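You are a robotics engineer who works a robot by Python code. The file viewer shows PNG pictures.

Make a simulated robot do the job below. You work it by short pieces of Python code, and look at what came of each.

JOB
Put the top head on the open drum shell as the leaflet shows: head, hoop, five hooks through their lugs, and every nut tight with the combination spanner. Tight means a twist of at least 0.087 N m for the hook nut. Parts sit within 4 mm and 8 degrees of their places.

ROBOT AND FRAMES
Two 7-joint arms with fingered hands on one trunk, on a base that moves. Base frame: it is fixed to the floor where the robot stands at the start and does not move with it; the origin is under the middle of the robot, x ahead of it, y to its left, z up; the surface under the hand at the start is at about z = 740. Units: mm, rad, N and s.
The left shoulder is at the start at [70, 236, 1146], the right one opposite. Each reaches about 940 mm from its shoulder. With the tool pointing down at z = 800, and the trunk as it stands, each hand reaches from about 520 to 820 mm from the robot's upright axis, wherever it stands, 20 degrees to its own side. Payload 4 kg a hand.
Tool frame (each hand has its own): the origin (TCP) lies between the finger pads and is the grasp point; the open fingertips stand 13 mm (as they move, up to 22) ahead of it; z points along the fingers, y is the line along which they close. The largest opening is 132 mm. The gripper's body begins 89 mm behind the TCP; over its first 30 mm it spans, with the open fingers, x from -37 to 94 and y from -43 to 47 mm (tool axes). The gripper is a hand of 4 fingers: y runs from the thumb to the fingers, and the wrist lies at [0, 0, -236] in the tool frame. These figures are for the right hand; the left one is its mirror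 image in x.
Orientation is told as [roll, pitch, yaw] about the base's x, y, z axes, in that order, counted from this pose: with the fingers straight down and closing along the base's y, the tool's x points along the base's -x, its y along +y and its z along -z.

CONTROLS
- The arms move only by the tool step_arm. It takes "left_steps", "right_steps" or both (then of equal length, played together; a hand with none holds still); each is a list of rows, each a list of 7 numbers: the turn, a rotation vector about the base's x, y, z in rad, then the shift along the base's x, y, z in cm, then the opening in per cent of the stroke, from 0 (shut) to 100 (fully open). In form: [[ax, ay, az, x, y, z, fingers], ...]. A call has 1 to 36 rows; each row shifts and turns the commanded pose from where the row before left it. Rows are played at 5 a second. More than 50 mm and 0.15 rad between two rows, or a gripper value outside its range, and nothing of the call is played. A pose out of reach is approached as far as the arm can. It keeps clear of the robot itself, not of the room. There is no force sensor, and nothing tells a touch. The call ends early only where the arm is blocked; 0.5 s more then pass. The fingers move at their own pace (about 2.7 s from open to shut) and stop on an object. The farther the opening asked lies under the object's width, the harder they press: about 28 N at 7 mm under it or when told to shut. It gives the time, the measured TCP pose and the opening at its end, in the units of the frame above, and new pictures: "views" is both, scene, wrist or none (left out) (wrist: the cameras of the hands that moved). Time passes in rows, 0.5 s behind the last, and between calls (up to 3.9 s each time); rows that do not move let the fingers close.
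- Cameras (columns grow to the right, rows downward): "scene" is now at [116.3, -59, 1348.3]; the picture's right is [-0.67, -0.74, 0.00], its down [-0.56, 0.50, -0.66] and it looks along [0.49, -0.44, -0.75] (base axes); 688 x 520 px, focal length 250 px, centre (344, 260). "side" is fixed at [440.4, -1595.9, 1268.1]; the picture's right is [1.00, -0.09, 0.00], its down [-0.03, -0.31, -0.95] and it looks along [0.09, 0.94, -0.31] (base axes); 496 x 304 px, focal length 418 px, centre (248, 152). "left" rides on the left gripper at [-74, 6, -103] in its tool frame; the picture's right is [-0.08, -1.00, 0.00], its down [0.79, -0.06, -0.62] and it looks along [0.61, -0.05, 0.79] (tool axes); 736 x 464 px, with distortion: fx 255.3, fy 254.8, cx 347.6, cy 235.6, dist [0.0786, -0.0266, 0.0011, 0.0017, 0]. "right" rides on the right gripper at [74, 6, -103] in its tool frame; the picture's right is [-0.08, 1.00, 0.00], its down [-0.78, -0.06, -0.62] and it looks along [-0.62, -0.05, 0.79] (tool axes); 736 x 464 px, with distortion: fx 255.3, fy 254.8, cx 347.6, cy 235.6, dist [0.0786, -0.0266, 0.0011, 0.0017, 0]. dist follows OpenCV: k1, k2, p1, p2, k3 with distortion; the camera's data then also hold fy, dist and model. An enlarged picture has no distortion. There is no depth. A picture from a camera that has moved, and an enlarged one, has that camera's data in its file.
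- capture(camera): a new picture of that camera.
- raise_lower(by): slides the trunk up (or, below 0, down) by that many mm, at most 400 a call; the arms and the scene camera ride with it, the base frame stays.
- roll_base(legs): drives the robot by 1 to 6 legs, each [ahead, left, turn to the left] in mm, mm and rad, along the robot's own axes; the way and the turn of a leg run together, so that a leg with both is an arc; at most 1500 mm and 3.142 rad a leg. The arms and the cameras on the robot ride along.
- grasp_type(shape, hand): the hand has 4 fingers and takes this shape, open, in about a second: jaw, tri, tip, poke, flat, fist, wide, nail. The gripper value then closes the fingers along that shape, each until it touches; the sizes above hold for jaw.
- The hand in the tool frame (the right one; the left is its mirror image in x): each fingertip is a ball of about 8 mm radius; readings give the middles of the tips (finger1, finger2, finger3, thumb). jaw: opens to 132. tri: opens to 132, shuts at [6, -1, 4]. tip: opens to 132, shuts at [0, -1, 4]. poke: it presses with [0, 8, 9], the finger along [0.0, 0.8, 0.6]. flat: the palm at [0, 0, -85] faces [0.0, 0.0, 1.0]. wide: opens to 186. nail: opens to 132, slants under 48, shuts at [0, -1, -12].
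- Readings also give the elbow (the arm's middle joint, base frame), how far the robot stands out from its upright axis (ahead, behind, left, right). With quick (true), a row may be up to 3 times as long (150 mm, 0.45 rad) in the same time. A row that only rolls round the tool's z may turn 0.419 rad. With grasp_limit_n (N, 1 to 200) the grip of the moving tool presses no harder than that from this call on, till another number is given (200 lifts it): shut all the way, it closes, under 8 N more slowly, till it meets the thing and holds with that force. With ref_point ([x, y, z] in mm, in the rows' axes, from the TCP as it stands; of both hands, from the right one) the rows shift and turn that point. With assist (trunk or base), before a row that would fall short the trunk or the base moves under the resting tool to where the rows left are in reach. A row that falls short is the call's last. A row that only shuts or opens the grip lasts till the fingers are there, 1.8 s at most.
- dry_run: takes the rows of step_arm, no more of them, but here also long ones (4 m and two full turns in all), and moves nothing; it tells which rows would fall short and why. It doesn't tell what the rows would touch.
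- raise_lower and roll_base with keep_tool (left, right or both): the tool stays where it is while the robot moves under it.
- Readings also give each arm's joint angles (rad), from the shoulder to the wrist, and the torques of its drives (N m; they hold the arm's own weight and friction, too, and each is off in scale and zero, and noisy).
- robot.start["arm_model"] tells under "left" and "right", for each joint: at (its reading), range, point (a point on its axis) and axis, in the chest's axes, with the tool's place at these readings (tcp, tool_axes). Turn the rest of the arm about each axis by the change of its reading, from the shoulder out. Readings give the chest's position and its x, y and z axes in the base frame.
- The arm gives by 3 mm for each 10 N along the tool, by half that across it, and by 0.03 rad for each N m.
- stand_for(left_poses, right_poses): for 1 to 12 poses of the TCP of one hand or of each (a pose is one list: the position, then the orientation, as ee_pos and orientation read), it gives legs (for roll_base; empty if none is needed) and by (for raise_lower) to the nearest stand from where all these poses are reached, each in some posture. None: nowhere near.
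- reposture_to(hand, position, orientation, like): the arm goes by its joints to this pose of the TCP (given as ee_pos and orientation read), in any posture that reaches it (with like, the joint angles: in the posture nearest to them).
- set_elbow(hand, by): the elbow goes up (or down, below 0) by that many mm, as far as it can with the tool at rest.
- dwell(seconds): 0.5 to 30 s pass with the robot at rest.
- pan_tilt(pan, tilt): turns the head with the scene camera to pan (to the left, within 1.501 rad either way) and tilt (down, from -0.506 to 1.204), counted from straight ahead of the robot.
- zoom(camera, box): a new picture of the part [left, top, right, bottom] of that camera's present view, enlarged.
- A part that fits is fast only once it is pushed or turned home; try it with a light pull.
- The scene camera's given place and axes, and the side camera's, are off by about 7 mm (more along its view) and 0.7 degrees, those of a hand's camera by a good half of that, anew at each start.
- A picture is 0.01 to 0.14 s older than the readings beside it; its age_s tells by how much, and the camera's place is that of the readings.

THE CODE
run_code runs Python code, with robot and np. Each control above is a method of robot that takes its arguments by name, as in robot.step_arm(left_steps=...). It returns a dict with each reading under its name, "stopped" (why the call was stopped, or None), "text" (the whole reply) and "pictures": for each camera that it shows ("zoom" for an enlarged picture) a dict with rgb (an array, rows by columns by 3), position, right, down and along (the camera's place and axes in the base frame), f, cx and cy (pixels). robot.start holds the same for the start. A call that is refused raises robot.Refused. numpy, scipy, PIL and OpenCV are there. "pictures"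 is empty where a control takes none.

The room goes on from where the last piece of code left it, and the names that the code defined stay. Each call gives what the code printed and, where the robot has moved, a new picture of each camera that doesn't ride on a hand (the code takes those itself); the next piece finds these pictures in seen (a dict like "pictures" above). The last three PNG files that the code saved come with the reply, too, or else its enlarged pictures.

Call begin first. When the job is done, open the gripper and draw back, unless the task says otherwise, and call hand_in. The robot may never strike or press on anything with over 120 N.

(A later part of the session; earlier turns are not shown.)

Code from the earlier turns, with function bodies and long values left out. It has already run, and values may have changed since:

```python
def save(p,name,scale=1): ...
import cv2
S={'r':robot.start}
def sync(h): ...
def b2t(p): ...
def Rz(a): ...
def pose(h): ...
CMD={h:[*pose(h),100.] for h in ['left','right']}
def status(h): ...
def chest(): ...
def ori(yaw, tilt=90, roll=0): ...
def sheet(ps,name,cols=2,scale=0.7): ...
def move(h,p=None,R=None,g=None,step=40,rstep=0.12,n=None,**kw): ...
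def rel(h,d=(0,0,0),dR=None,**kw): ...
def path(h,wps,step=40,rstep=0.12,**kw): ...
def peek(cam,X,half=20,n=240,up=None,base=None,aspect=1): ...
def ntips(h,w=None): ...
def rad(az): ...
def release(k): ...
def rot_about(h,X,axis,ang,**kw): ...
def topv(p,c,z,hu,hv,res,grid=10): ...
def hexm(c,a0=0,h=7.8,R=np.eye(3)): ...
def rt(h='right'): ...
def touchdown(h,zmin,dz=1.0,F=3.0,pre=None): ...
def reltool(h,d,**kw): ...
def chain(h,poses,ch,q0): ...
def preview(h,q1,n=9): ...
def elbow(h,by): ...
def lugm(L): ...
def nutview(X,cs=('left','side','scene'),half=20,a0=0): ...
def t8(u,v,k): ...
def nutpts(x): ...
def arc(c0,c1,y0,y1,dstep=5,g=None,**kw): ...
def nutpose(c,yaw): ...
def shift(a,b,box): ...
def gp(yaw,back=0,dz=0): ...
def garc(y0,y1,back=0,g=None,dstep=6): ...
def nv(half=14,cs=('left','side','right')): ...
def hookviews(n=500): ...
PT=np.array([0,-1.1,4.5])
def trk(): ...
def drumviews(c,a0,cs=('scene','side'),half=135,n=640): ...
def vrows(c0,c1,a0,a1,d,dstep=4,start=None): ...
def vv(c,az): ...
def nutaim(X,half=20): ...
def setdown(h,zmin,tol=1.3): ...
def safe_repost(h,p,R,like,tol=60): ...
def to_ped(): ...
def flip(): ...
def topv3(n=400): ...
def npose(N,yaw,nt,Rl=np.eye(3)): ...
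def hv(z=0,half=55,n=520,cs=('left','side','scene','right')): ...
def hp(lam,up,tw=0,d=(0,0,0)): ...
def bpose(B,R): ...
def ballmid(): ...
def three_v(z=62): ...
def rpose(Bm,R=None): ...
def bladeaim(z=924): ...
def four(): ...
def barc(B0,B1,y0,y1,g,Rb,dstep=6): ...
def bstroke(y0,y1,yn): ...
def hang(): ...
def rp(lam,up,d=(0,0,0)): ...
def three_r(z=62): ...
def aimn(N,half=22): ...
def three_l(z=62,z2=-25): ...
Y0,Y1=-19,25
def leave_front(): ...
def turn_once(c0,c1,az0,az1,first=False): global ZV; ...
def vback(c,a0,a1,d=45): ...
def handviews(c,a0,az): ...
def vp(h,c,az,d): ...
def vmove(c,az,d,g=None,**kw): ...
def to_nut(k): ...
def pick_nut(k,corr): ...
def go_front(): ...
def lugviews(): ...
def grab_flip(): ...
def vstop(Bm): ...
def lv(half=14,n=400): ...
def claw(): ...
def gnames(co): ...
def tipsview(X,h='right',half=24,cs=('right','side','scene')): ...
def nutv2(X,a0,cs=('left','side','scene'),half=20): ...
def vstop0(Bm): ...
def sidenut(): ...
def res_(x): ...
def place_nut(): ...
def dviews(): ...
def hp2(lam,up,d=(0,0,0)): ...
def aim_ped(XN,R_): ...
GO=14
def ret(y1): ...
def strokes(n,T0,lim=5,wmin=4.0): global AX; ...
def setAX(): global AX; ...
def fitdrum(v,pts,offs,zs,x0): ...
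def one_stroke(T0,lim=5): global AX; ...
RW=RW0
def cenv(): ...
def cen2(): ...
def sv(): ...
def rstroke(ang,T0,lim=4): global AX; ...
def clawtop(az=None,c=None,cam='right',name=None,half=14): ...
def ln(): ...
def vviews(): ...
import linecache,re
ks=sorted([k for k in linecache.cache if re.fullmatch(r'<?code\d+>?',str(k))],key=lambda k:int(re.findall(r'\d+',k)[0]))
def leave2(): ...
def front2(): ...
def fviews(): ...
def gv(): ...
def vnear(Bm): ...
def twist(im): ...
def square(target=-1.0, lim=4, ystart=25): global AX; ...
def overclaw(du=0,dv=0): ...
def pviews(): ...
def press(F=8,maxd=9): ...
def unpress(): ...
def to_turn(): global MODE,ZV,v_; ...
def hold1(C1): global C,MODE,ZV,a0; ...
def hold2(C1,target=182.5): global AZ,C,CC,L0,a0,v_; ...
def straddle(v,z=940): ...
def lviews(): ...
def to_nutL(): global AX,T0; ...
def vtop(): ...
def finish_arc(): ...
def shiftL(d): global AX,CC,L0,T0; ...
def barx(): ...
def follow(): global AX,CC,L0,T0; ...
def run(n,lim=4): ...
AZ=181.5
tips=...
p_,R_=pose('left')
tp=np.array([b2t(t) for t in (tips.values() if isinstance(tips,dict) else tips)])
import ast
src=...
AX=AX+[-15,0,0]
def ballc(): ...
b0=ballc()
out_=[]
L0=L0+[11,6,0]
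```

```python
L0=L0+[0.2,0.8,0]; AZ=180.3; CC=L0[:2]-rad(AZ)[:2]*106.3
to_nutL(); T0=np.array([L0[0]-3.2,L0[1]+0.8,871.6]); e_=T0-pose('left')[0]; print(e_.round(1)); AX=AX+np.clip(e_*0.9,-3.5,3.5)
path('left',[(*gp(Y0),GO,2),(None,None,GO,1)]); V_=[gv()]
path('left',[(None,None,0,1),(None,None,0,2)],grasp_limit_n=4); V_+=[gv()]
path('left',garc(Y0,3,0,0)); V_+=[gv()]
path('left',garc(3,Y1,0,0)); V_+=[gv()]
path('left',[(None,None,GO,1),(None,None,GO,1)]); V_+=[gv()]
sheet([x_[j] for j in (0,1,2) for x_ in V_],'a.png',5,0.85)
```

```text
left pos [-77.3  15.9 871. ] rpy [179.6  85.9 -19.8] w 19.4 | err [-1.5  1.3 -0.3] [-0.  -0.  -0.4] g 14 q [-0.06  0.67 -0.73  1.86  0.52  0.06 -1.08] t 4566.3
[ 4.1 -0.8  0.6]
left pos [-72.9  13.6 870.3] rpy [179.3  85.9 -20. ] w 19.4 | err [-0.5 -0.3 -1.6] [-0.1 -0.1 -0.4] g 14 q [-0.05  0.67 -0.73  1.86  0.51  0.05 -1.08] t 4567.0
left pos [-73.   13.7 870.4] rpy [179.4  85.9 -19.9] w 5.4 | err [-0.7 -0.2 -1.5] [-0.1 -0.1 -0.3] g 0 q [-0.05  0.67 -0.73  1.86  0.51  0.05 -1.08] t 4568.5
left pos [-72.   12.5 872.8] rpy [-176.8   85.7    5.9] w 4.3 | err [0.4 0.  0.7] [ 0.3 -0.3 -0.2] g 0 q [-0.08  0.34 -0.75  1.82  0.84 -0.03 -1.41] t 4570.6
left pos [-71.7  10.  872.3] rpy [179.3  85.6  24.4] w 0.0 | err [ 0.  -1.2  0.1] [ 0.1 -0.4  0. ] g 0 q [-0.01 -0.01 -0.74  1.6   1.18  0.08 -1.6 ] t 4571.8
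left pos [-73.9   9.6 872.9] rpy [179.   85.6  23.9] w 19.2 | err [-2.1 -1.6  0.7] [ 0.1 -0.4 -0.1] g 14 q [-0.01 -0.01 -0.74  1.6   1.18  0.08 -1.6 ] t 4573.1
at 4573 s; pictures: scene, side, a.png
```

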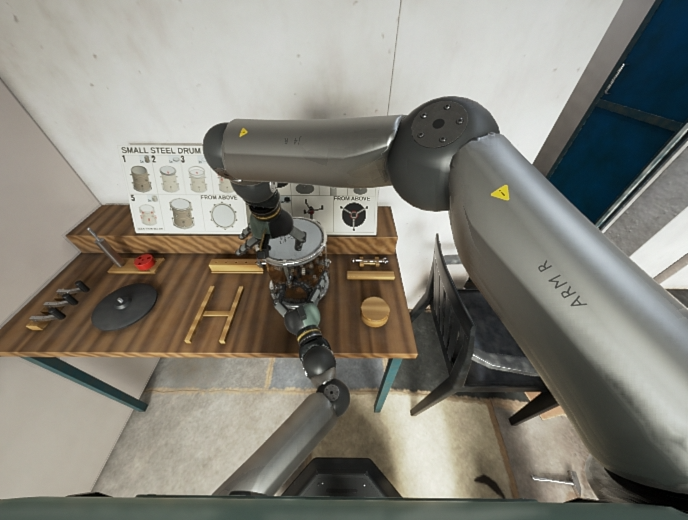

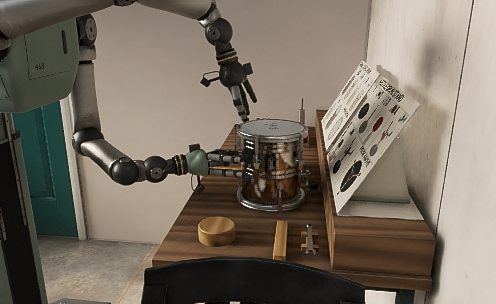

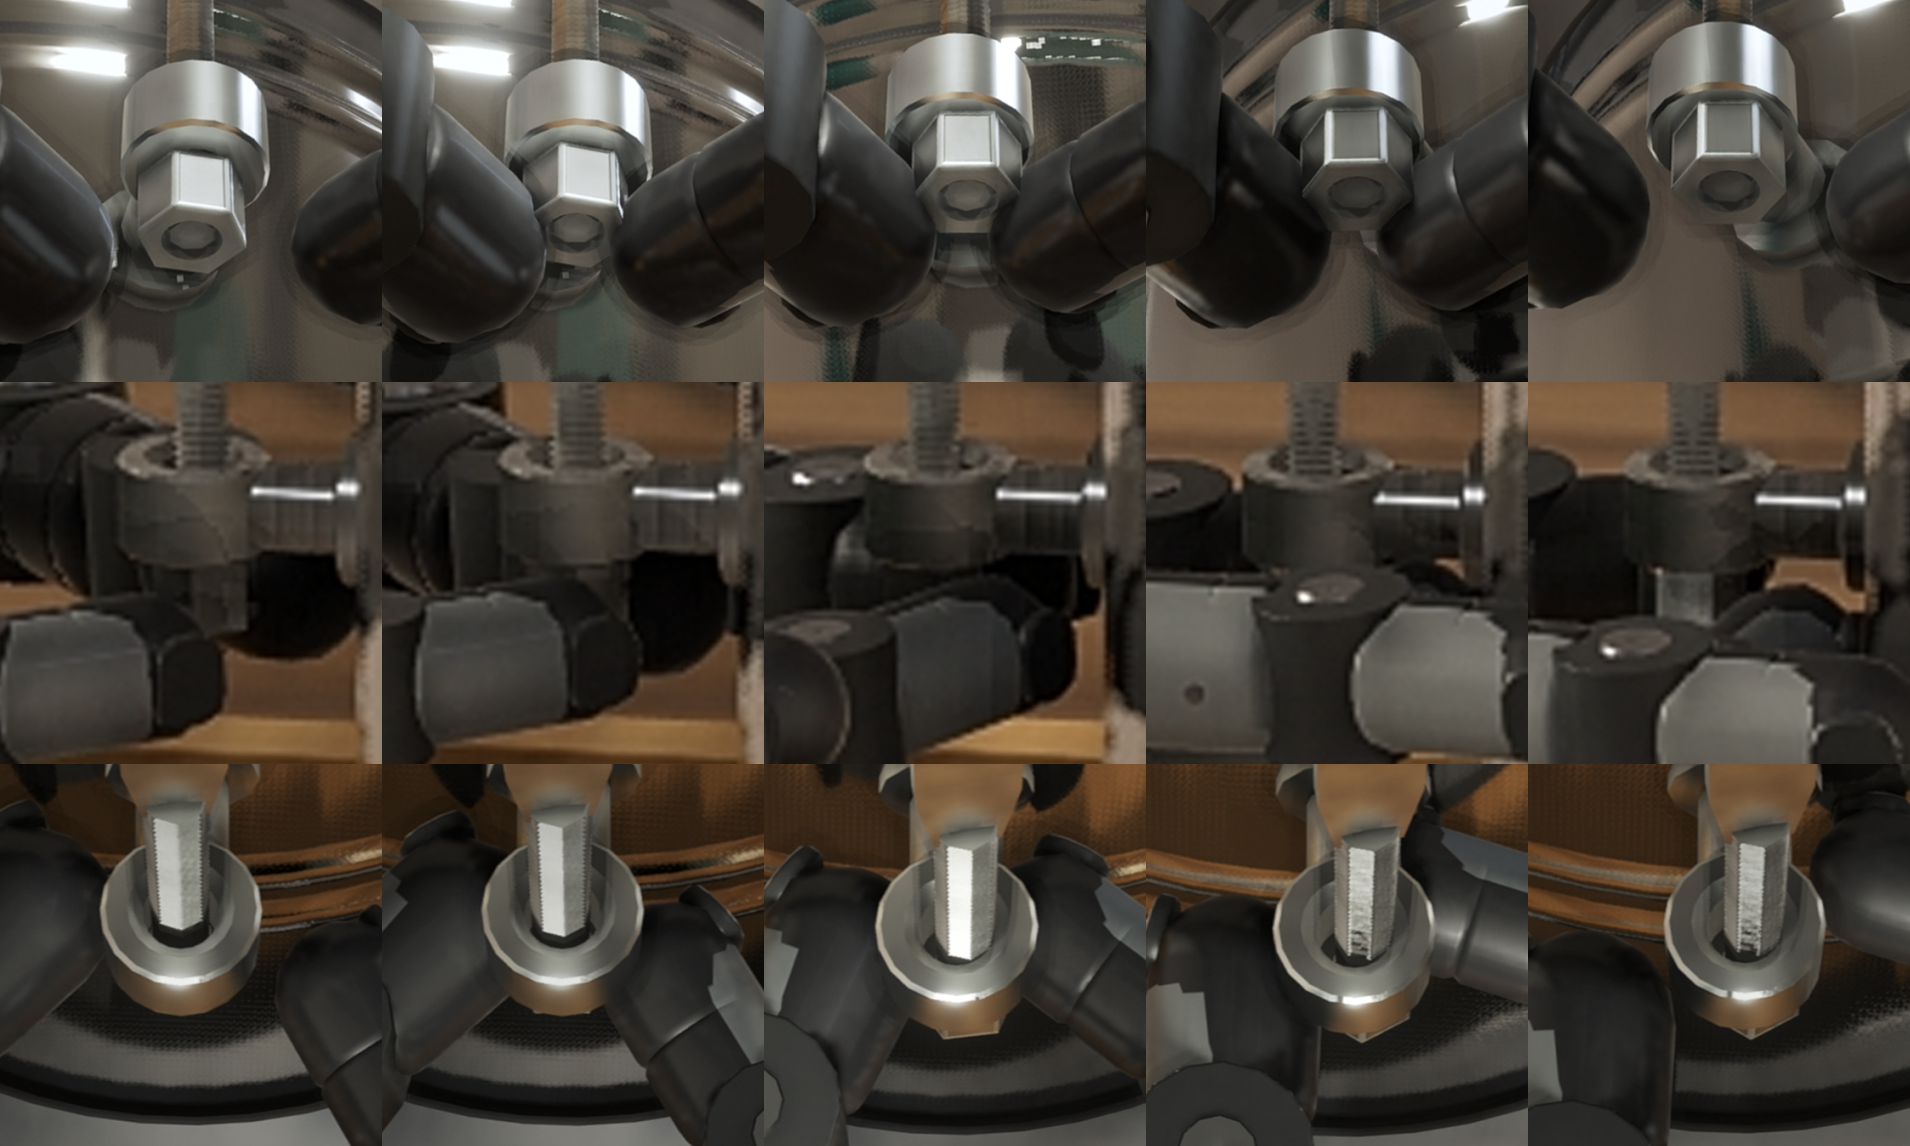

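```python
path('left',ret(Y1),q=True)
def barx():
    v=peek('side',L0+[0,0,-8],16,400); g=cv2.cvtColor(v['rgb'],cv2.COLOR_RGB2GRAY); m=(g[130:180,170:]>165).astype(np.uint8)
    n,lab,st,ce=cv2.connectedComponentsWithStats(m)
    c=[i for i in range(1,n) if st[i,2]>22 and st[i,2]>1.8*st[i,3]]
    if not c: return v,np.nan,np.nan
    i=min(c,key=lambda i:st[i,0]); return v,st[i,0]+170,ce[i,1]+130
def run(n,lim=4):
    import io,contextlib
    V_=[]; log=[]
    for k_ in range(n):
        du=follow(); f=io.StringIO()
        if not abs(du)<3: log.append('STOP %.1f'%du); break
        with contextlib.redirect_stdout(f): strokes(1,T0,lim=lim,wmin=-1)
        log.append('%.1f/%s'%(du,f.getvalue().split(']')[0][3:])); V_+=[ln()]
    print(' '.join(log),'L0',L0.round(1))
    return V_
V_=run(7,4); im_=clawtop(); print(twist(im_))
sheet(V_+[im_,peek('side',L0+[0,0,-10],14,560),peek('right',L0+[0,0,30],45,560)],'a.png',5,0.65)
```

```text
-2.5/0.0 STOP nan L0 [-72.5  14.3 888.6]
(np.float64(4.6354363568449335), np.float64(3.906071420716687), np.float64(3.6100393700787405))
at 4584 s; pictures: scene, side, a.png
```

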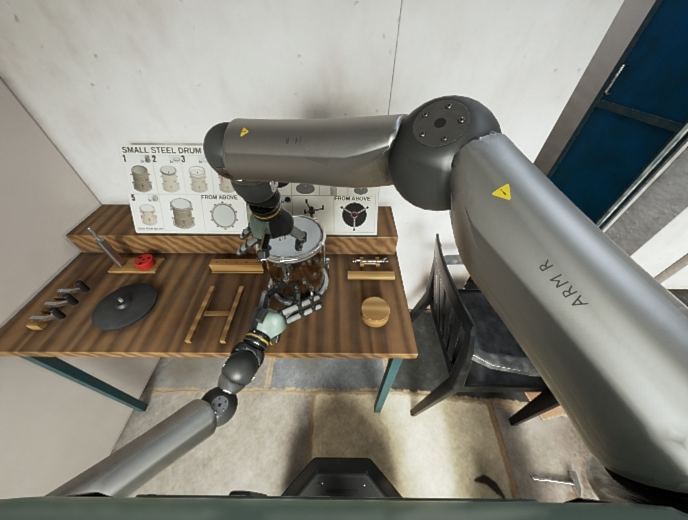

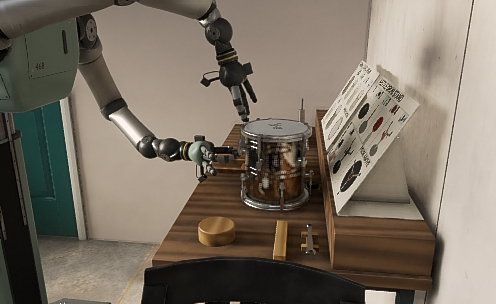

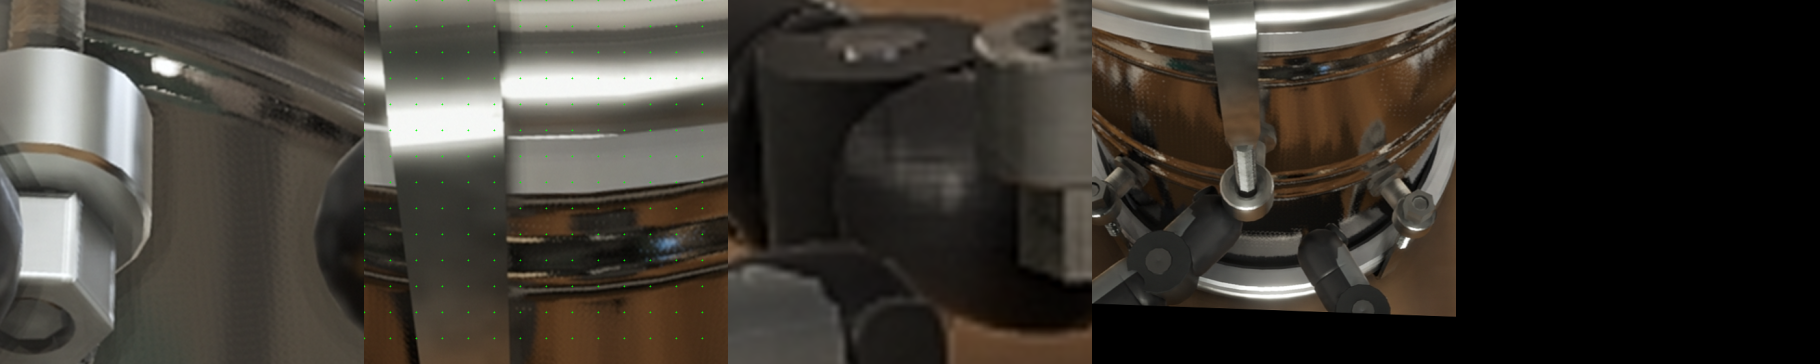

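```python
path('left',[(*gp(Y0,10),GO,2)],q=True)
L0=L0+[9.8,7.5,0]; AZ=178.0; CC=L0[:2]-rad(AZ)[:2]*106.3; print(L0,CC)
sync('right'); move('right',*rpose([L0[0]+25,L0[1],994],ori(AZ-180,72,0)),g=45,step=10,rstep=0.08,q=True)
print(barx()[1:],twist(clawtop())); sheet(fviews(),'a.png',4,1)
vs_=peek('scene',[70,120,750],90,600); save(vs_,'b.png')
```

```text
[-62.72  21.8  888.6 ] [43.515 18.09 ]
(np.int32(325), np.float64(158.75638051044083)) (np.float64(6.637020290009089), np.float64(-1.8284966148755832), np.float64(-1.675))
at 4585 s; pictures: scene, side, a.png, b.png
```

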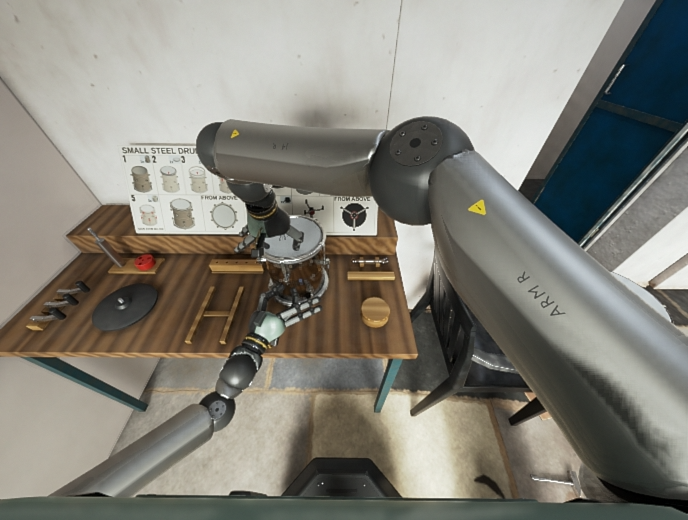

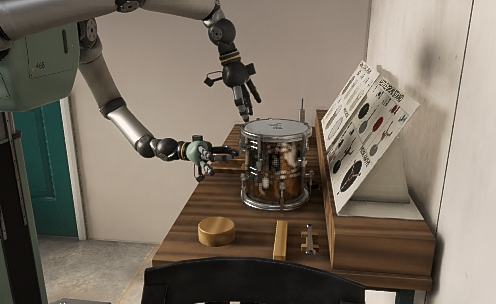

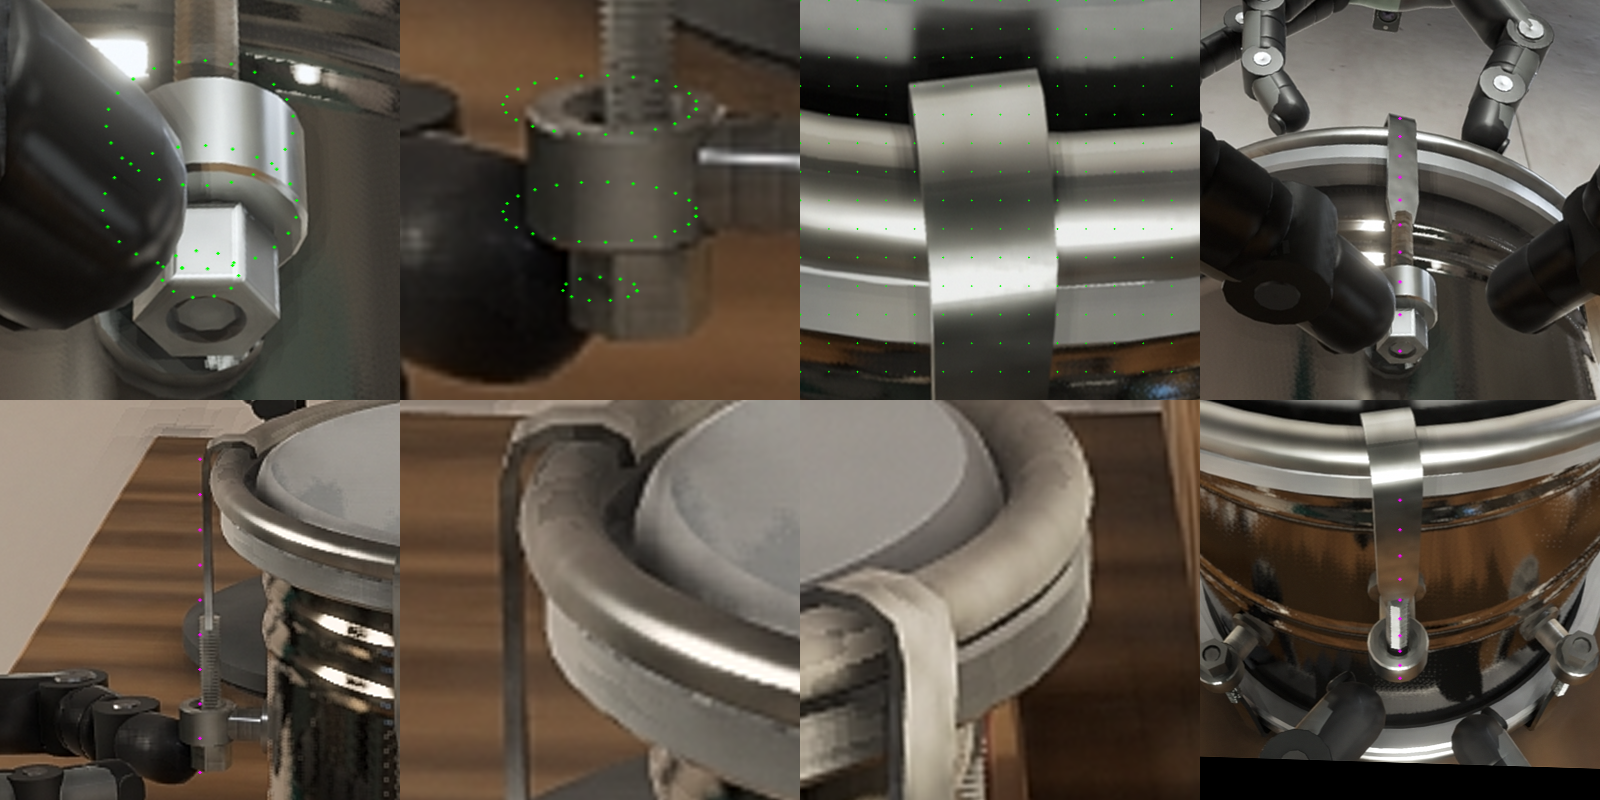

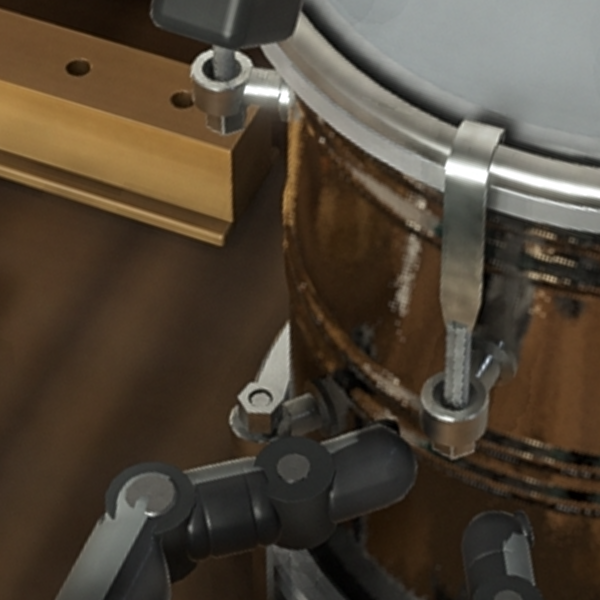

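```python
L0=L0+[1.8,-0.8,0]; AZ=176.8; CC=L0[:2]-rad(AZ)[:2]*106.3
def follow(): return 0.
def to_nutL():
    global AX,T0
    sync('left'); AX=np.array([L0[0]+1.0,L0[1]+0.3,871.6]); T0=np.array([L0[0]-2.6,L0[1]+0.6,871.6])
    path('left',[(*gp(Y0,20),GO),(*gp(Y0,12),GO,2),(None,None,GO,1)],step=12,q=True); d_=pose('left')[0]-CMD['left'][0]; AX=AX-0.7*d_
    path('left',[(*gp(Y0,4),GO),(*gp(Y0),GO,2),(None,None,GO,1)],step=12); print((T0-pose('left')[0]).round(1))
to_nutL()
YS,im2=square(target=-3,ystart=24)
overclaw(-0.3,0.3); rot_about('right',ntips('right')[0]-[0,0,8],rad(AZ-180),-6,q=True)
sheet([im2]+pviews()+[ln()],'a.png',4,0.8)
```

```text
left pos [-65.7  21.4 870.8] rpy [178.4  85.9 -21. ] w 18.5 | err [-1.4  0.7 -0.4] [-0.1 -0.1 -0.4] g 14 q [-0.03  0.68 -0.73  1.83  0.51  0.06 -1.05] t 4587.0
[2.2 0.2 0.8]
yaw 24.0 twist 8.5 (hoop 0.3) x -3.5 w 1.3
yaw 14.8 twist 8.1 (hoop 0.2) x -3.3 w 0.0
yaw 5.9 twist 8.1 (hoop 0.2) x -3.2 w 0.0
yaw -3.0 twist nan (hoop nan) x nan w 0.0
right pos [-55.9  13.7 983.6] rpy [  0.1 -18.3  -2.8] w 0.1 | err [-0.5 -1.2  0.6] [ 0.  -0.3  0.4] g 0 q [ 1.91 -0.34 -1.92  1.04 -1.28  0.19  1.45] t 4599.1
Traceback (most recent call last):
  File "code472", line 10, in <module>
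    overclaw(-0.3,0.3); rot_about('right',ntips('right')[0]-[0,0,8],rad(AZ-180),-6,q=True)
                        ~~~~~~~~~^^^^^^^^^^^^^^^^^^^^^^^^^^^^^^^^^^^^^^^^^^^^^^^^^^^^^^^^^
  File "code83", line 3, in rot_about
    dR=Rot.from_rotvec(np.array(axis)*np.radians(ang)).as_matrix(); X=np.array(X,float); return move(h,X+dR@(CMD[h][0]-X),dR@CMD[h][1],**kw)
                                                                                                ~~~~^^^^^^^^^^^^^^^^^^^^^^^^^^^^^^^^^^^^^^^^
  File "code15", line 26, in move
    return play({h:rows},{h:new},**kw)
  File "code15", line 13, in play
    raise Trouble('dry: '+d['text'][:500])
Trouble: dry: right hand would fall short: row 1 (row 1: the arm would meet the robot's body; short by 1.0 mm and 0.07 rad; no clear posture reaches the last pose from here; it does with the base 100.0 mm ahead and 0.0 to the left; it does with the tool turned by [0.227, 0.14, 0.035] rad about the base axes; with assist the robot looks for a place from which the rows are in reach)
right fingertips at the last pose, as now bent (base frame): [[542.0, -325.0, 971.0], [543.0, -413.0, 977.0], [583.0, -343.0, 983.
at 4599 s; pictures: scene, side, 8971_zoom.png, 8975_zoom.png, 8979_zoom.png
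```

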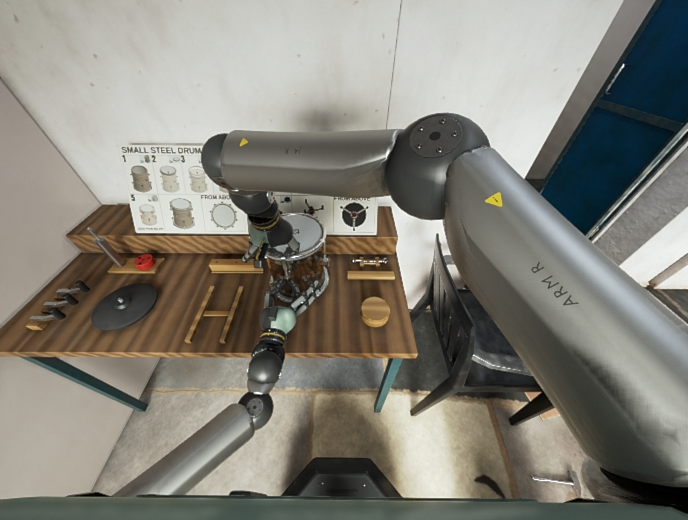

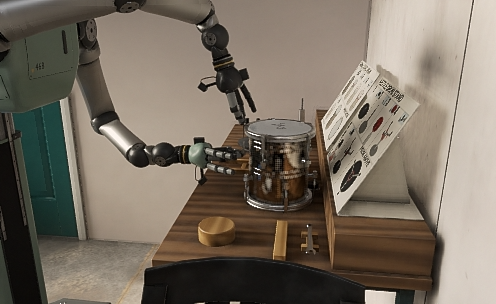

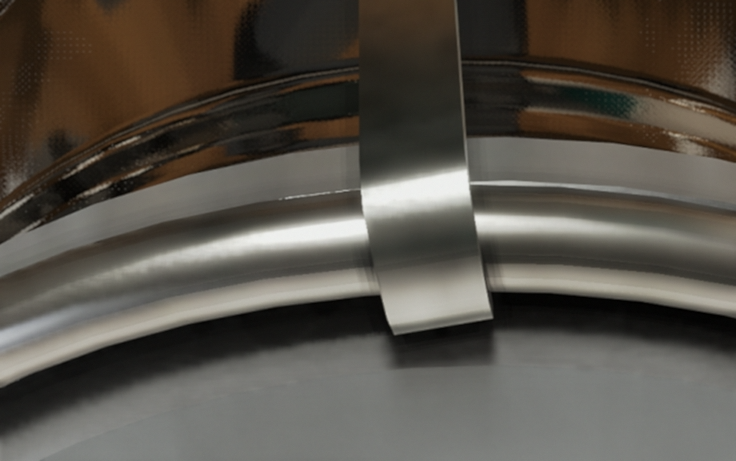

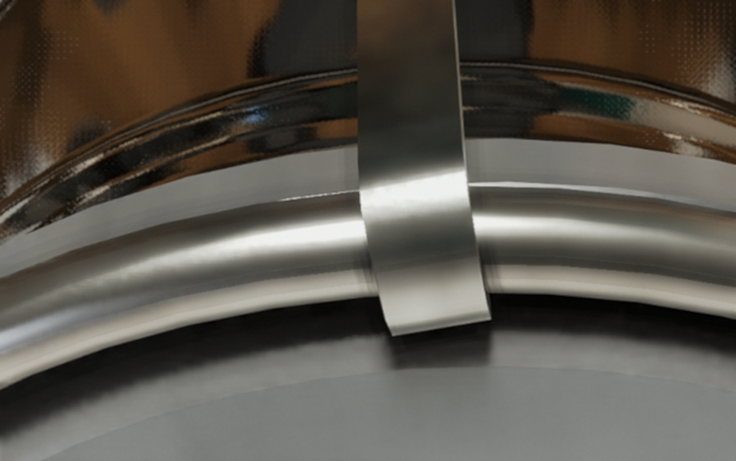

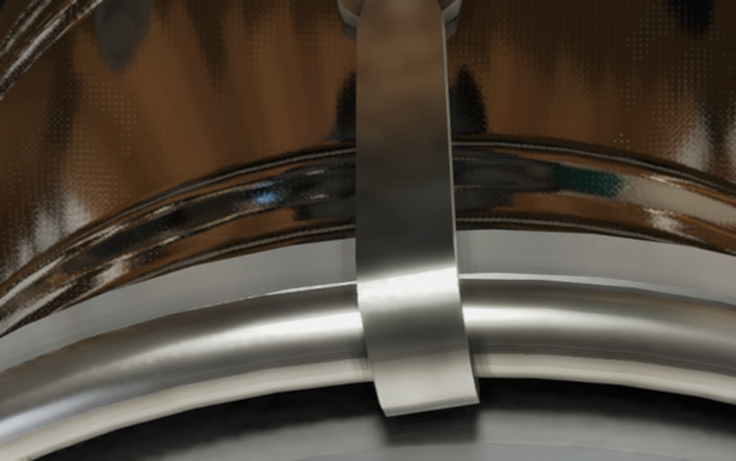

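```python
status('left'); status('right')
def gv2(h=32): return [peek('left',L0+[5,0,-13],h,560),peek('side',L0+[5,0,-13],h,560),peek('right',L0+[5,0,-13],h,560)]
sheet(gv2(),'a.png',3,1); save(peek('scene',[30,10,880],150,700),'b.png'); print(S['r']['left_fingertips'])
```

```text
left pos [-66.   20.5 873.2] rpy [-177.7   86.2   -0.9] w 0.0 | err [-2.5  0.8  1. ] [ 0.2  0.2 -0.2] g 0 q [-0.06  0.46 -0.74  1.84  0.75 -0.06 -1.3 ] t 4599.1
right pos [-55.9  13.7 983.6] rpy [  0.1 -18.3  -2.8] w 0.1 | err [-0.5 -1.2  0.6] [ 0.  -0.3  0.4] g 0 q [ 1.91 -0.34 -1.92  1.04 -1.28  0.19  1.45] t 4599.1
[[-22.7, 87.3, -0.8], [0.3, 8.2, 6.2], [23.2, 86.6, -0.4], [0.1, -9.5, 4.4]]
at 4599 s; pictures: a.png, b.png
```

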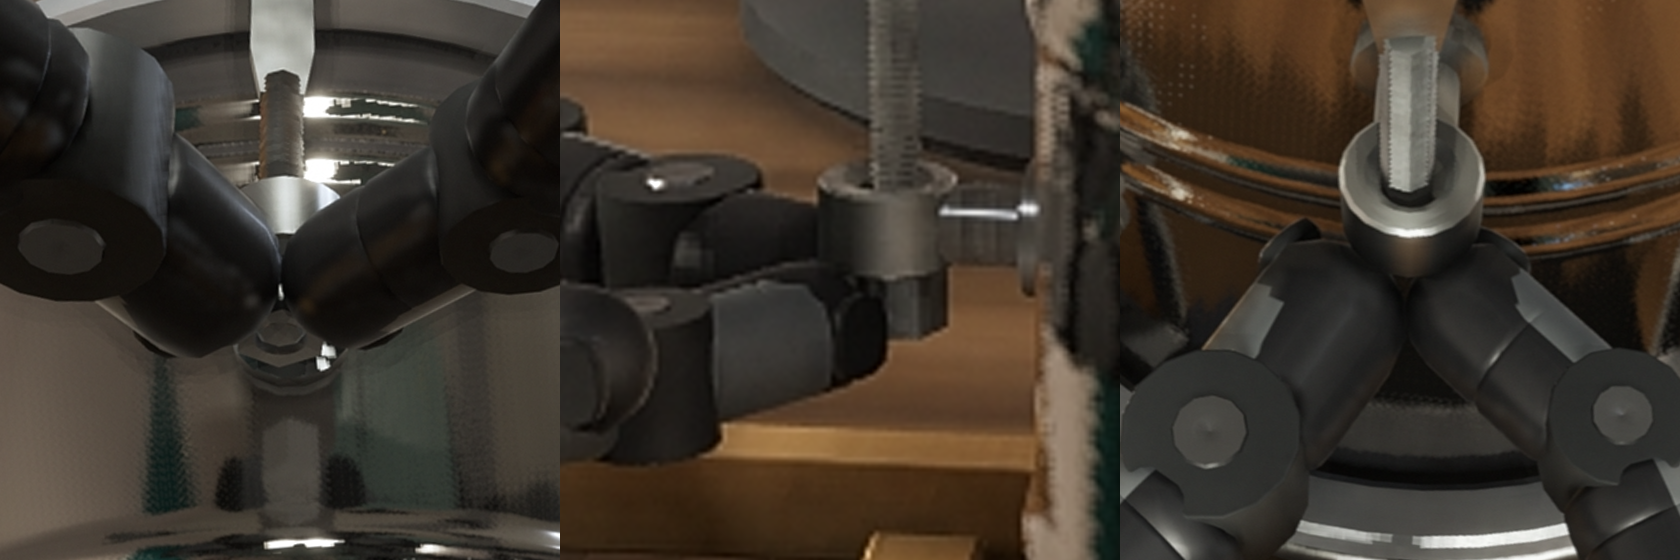

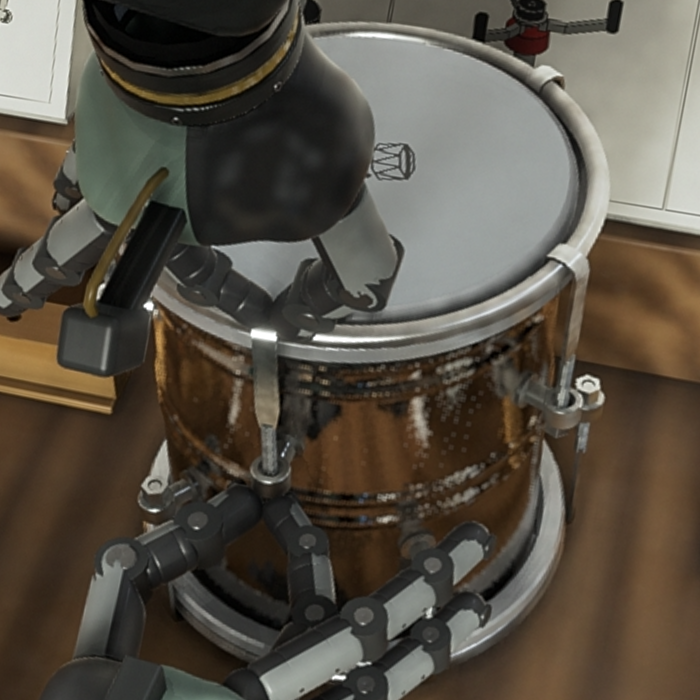

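```python
rel('right',[-10,0,22],n=3,q=True)
vr=peek('right',L0+[5,0,-13],32,560); vs=peek('side',L0+[5,0,-13],32,560)
L0=L0+[10.3,0,0]
sync('left'); move('left',CMD['left'][0]+[-6,0,0],g=23,n=4,q=True)
Rl=Rz(-3)@RW; move('left',L0+[-16,0.8,-5.5],Rl,n=3,q=True); sync('left'); move('left',L0+[-3.5,0.8,-5.5],Rl,n=4)
def gv3(h=25): return [peek('left',L0+[0,0,-5],h,500),peek('side',L0+[0,0,-5],h,500),peek('right',L0+[0,0,-5],h,500)]
sheet(gv3(),'a.png',3,1)
```

```text
left pos [-55.3  20.4 883.4] rpy [175.4  86.2  -7.5] w 29.7 | err [-1.2 -1.4  0.3] [-0.3  0.3  0. ] g 23 q [-0.04  0.46 -0.73  1.86  0.73 -0.09 -1.3 ] t 4603.6
at 4604 s; pictures: scene, side, a.png
```

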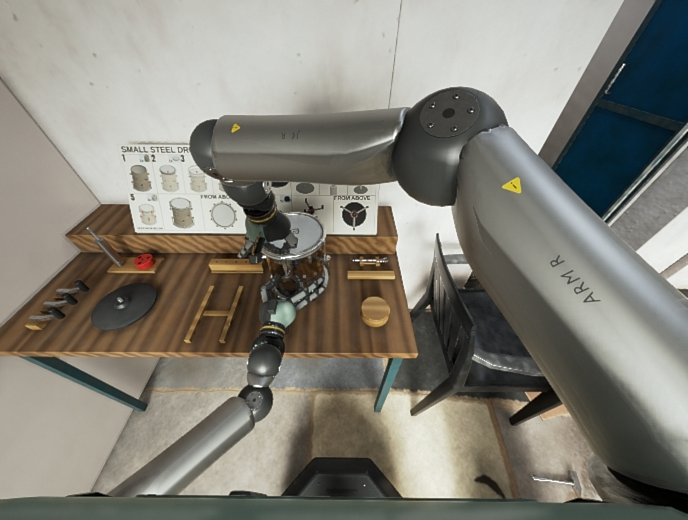

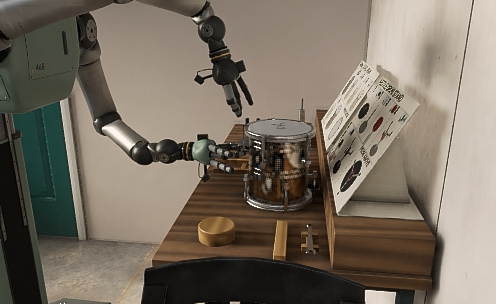

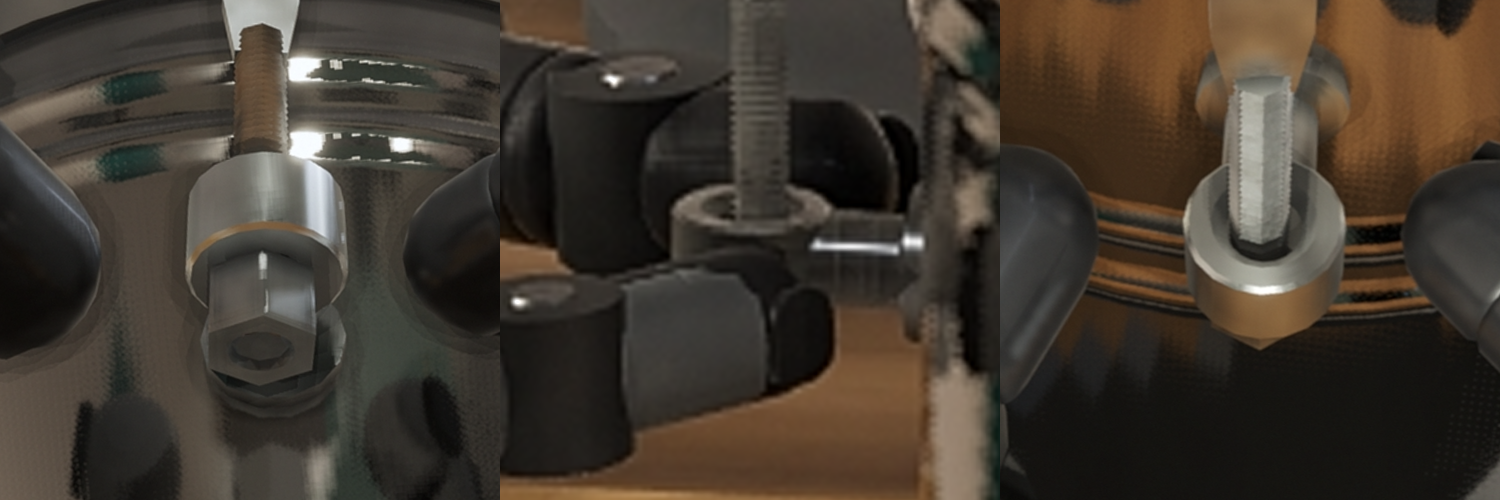

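```python
rel('left',[2.2,-0.8,0],n=2,q=True); move('left',g=0,n=5,grasp_limit_n=16); A_=gv3()
rel('left',[-14,-4,0],n=6); L0=L0+[-13,-4,0]; B_=gv3()
sheet(A_+B_,'a.png',3,0.8)
```

```text
left pos [-50.2  21.1 882. ] rpy [176.2  86.2  -6.8] w 10.5 | err [ 1.7  0.1 -1.1] [-0.2  0.3 -0. ] g 0 q [-0.03  0.45 -0.73  1.85  0.73 -0.09 -1.3 ] t 4606.7
left pos [-62.9  17.5 882. ] rpy [176.1  86.1  -6.9] w 10.4 | err [ 3.   0.5 -1.1] [-0.3  0.1  0. ] g 0 q [-0.06  0.45 -0.74  1.88  0.75 -0.08 -1.32] t 4608.2
at 4608 s; pictures: scene, side, a.png
```

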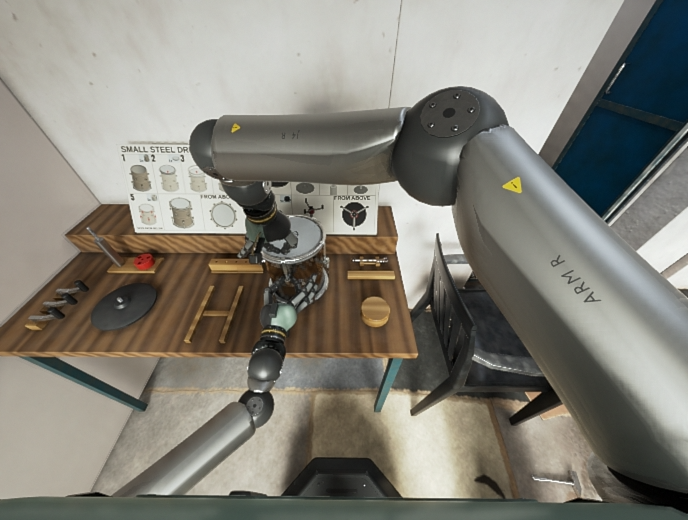

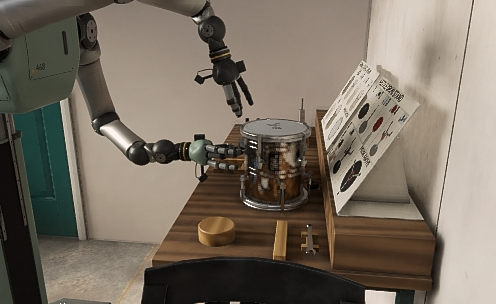

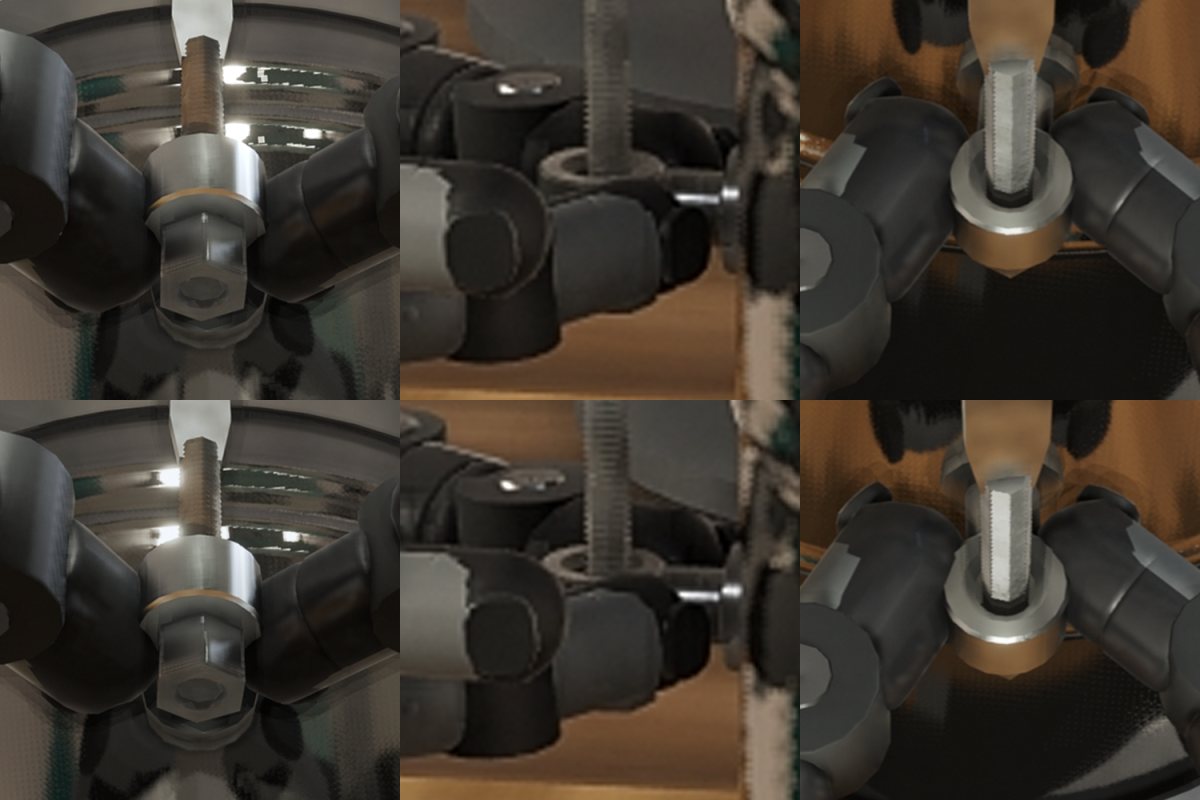

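```python
rel('left',[-39,-18,0],dR=Rz(4),n=14); rel('left',[1.5,0,0],n=1,q=True); move('left',g=23,n=3,q=True); reltool('left',[0,0,-22],n=3,q=True)
L0=L0+[-39,-18,0]; AZ=182.5; CC=L0[:2]-rad(AZ)[:2]*106.3
sync('right'); move('right',*rpose([L0[0]+25,L0[1],994],ori(AZ-180,72,0)),g=45,step=10,rstep=0.08,q=True)
print(L0,twist(clawtop())); sheet(fviews(),'a.png',4,1)
```

```text
left pos [-102.6    0.8  883.2] rpy [175.5  86.2  -3.2] w 10.2 | err [2.3 1.8 0.1] [-0.3  0.2  0.3] g 0 q [-0.13  0.38 -0.81  1.92  0.88 -0.05 -1.45] t 4611.4
[-102.62   -1.    888.6 ] (np.float64(10.499683617123377), np.float64(3.366922560126764), np.float64(-2.0))
at 4616 s; pictures: scene, side, a.png
```

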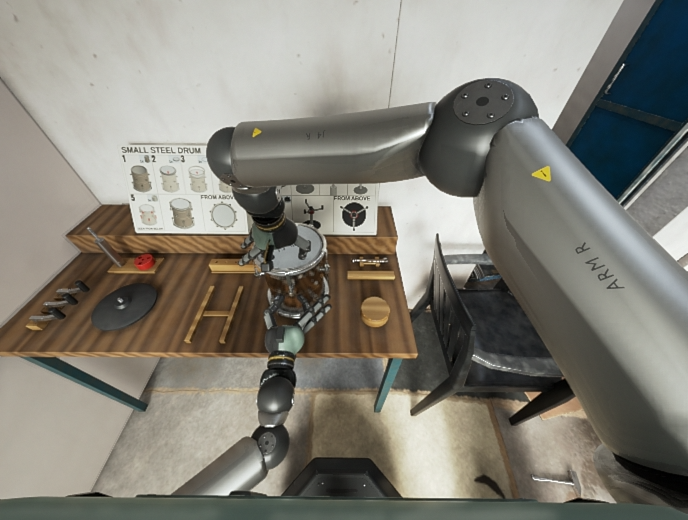

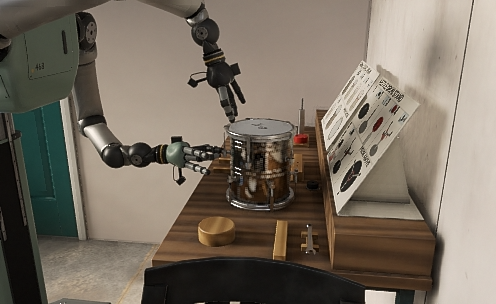

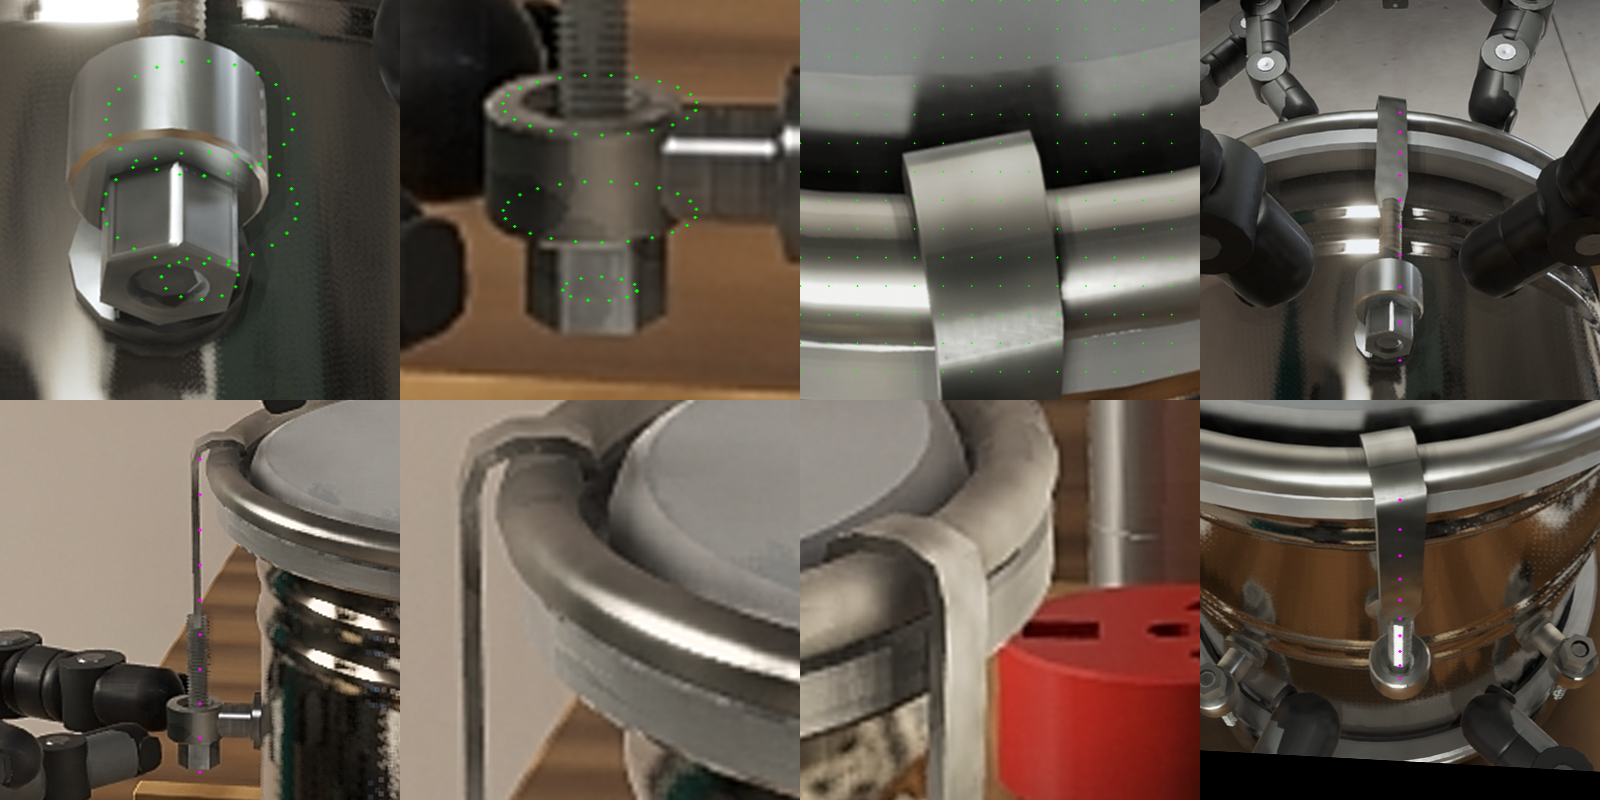

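```python
L0=np.array([-104.2,0.3,888.6]); AZ=186.0; CC=L0[:2]-rad(AZ)[:2]*106.3
def to_nutL(du=-2.6):
    global AX,T0
    sync('left'); AX=np.array([L0[0]+3.6+du,L0[1]+0.3,871.6]); T0=np.array([L0[0]+du,L0[1]+0.6,871.6])
    path('left',[(*gp(Y0,24),GO),(*gp(Y0,12),GO,2),(None,None,GO,1)],step=12,q=True); d_=pose('left')[0]-CMD['left'][0]; AX=AX-0.7*d_
    path('left',[(*gp(Y0,4),GO),(*gp(Y0),GO,2),(None,None,GO,1)],step=12); print((T0-pose('left')[0]).round(1))
to_nutL(-1.3)
YS,im2=square(target=-3,ystart=24)
sheet([im2]+[cv2.resize(v['rgb'],(560,560)) for v in gv()],'a.png',4,0.8)
```

```text
left pos [-107.7    0.5  870.8] rpy [-176.1   86.   -15.2] w 18.6 | err [-0.5 -1.5  0.7] [ 0.3 -0.1 -0.1] g 14 q [-0.1   0.68 -0.79  1.93  0.59  0.04 -1.14] t 4618.0
[2.2 0.4 0.8]
yaw 24.0 twist 6.7 (hoop -1.2) x -0.1 w 4.5
yaw 16.2 twist 4.3 (hoop -1.2) x 0.6 w 0.3
yaw 10.4 twist 2.7 (hoop -1.0) x 0.7 w 0.0
yaw 5.9 twist 1.4 (hoop -1.3) x 6.5 w 0.0
yaw 2.4 twist 1.2 (hoop -2.5) x 5.3 w 0.0
yaw -1.0 twist -15.5 (hoop -10.5) x -10.8 w 0.0
yaw 9.0 twist -16.6 (hoop -10.4) x -11.7 w 0.0
yaw 19.0 twist -20.3 (hoop -11.7) x -10.7 w 0.0
yaw 28.0 twist -19.4 (hoop -13.8) x -10.1 w 0.0
at 4630 s; pictures: scene, side, a.png
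```

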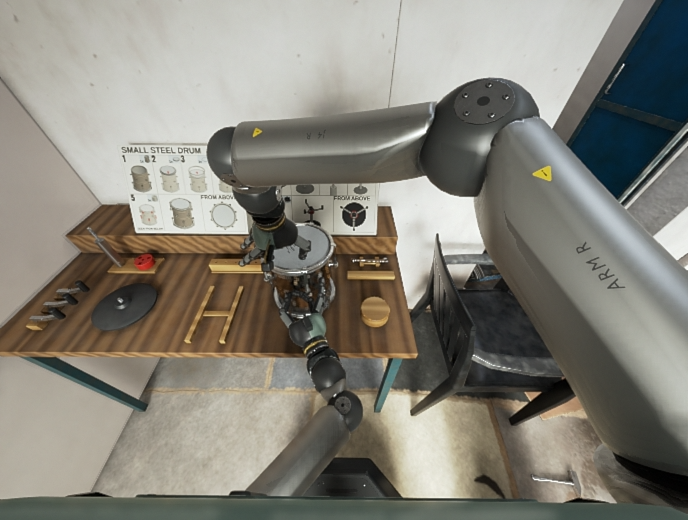

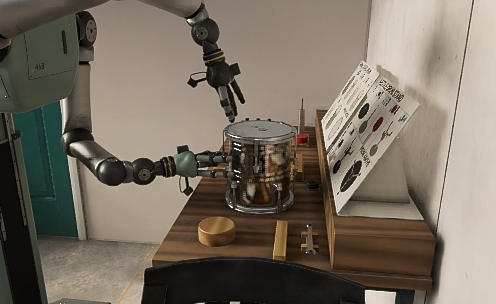

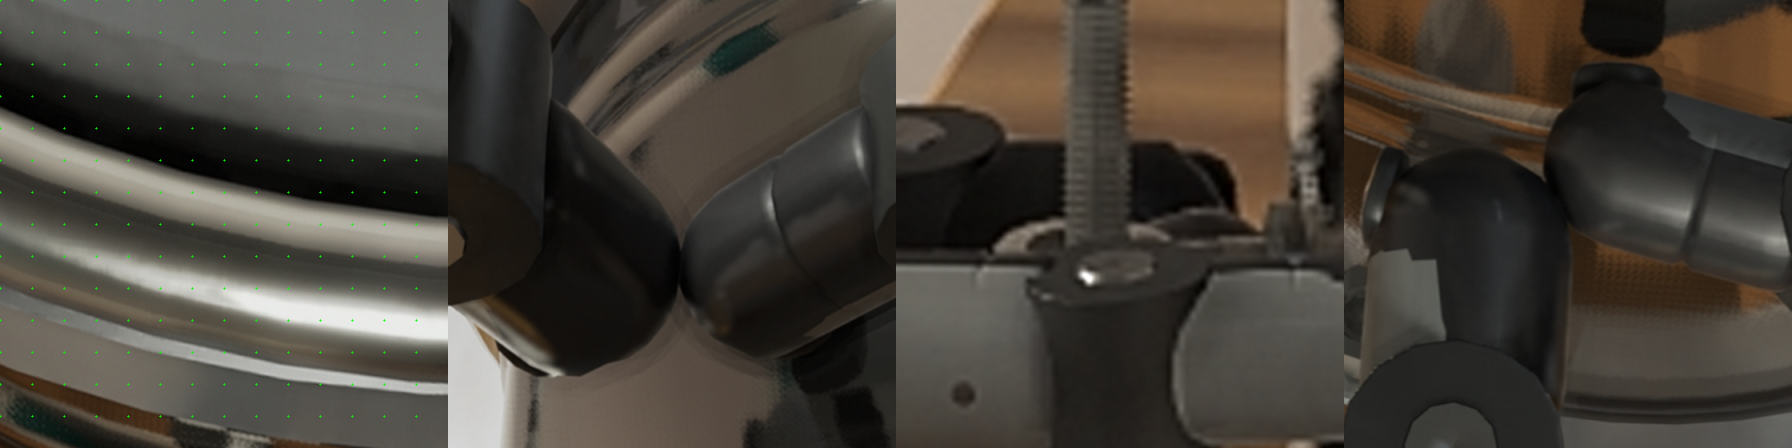

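```python
status('left'); print(S['r']['left_fingertips'])
sheet([peek('left',L0+[0,-20,-5],55,600),peek('side',L0+[0,-20,10],55,600),peek('right',L0+[0,-20,0],60,600)],'a.png',3,1); save(peek('scene',[-10,-20,880],160,800),'b.png')
```

```text
left pos [-106.9   -3.2  872.4] rpy [-178.4   86.    29.4] w 0.0 | err [-1.3 -2.5  1.2] [ 0.1  0.1 -0.2] g 0 q [-0.08 -0.08 -0.75  1.63  1.23  0.16 -1.66] t 4629.5
[[-22.3, 86.4, -1.3], [0.7, 6.4, 5.9], [23.3, 87.5, -1.5], [-0.5, -10.0, 3.1]]
at 4630 s; pictures: a.png, b.png
```

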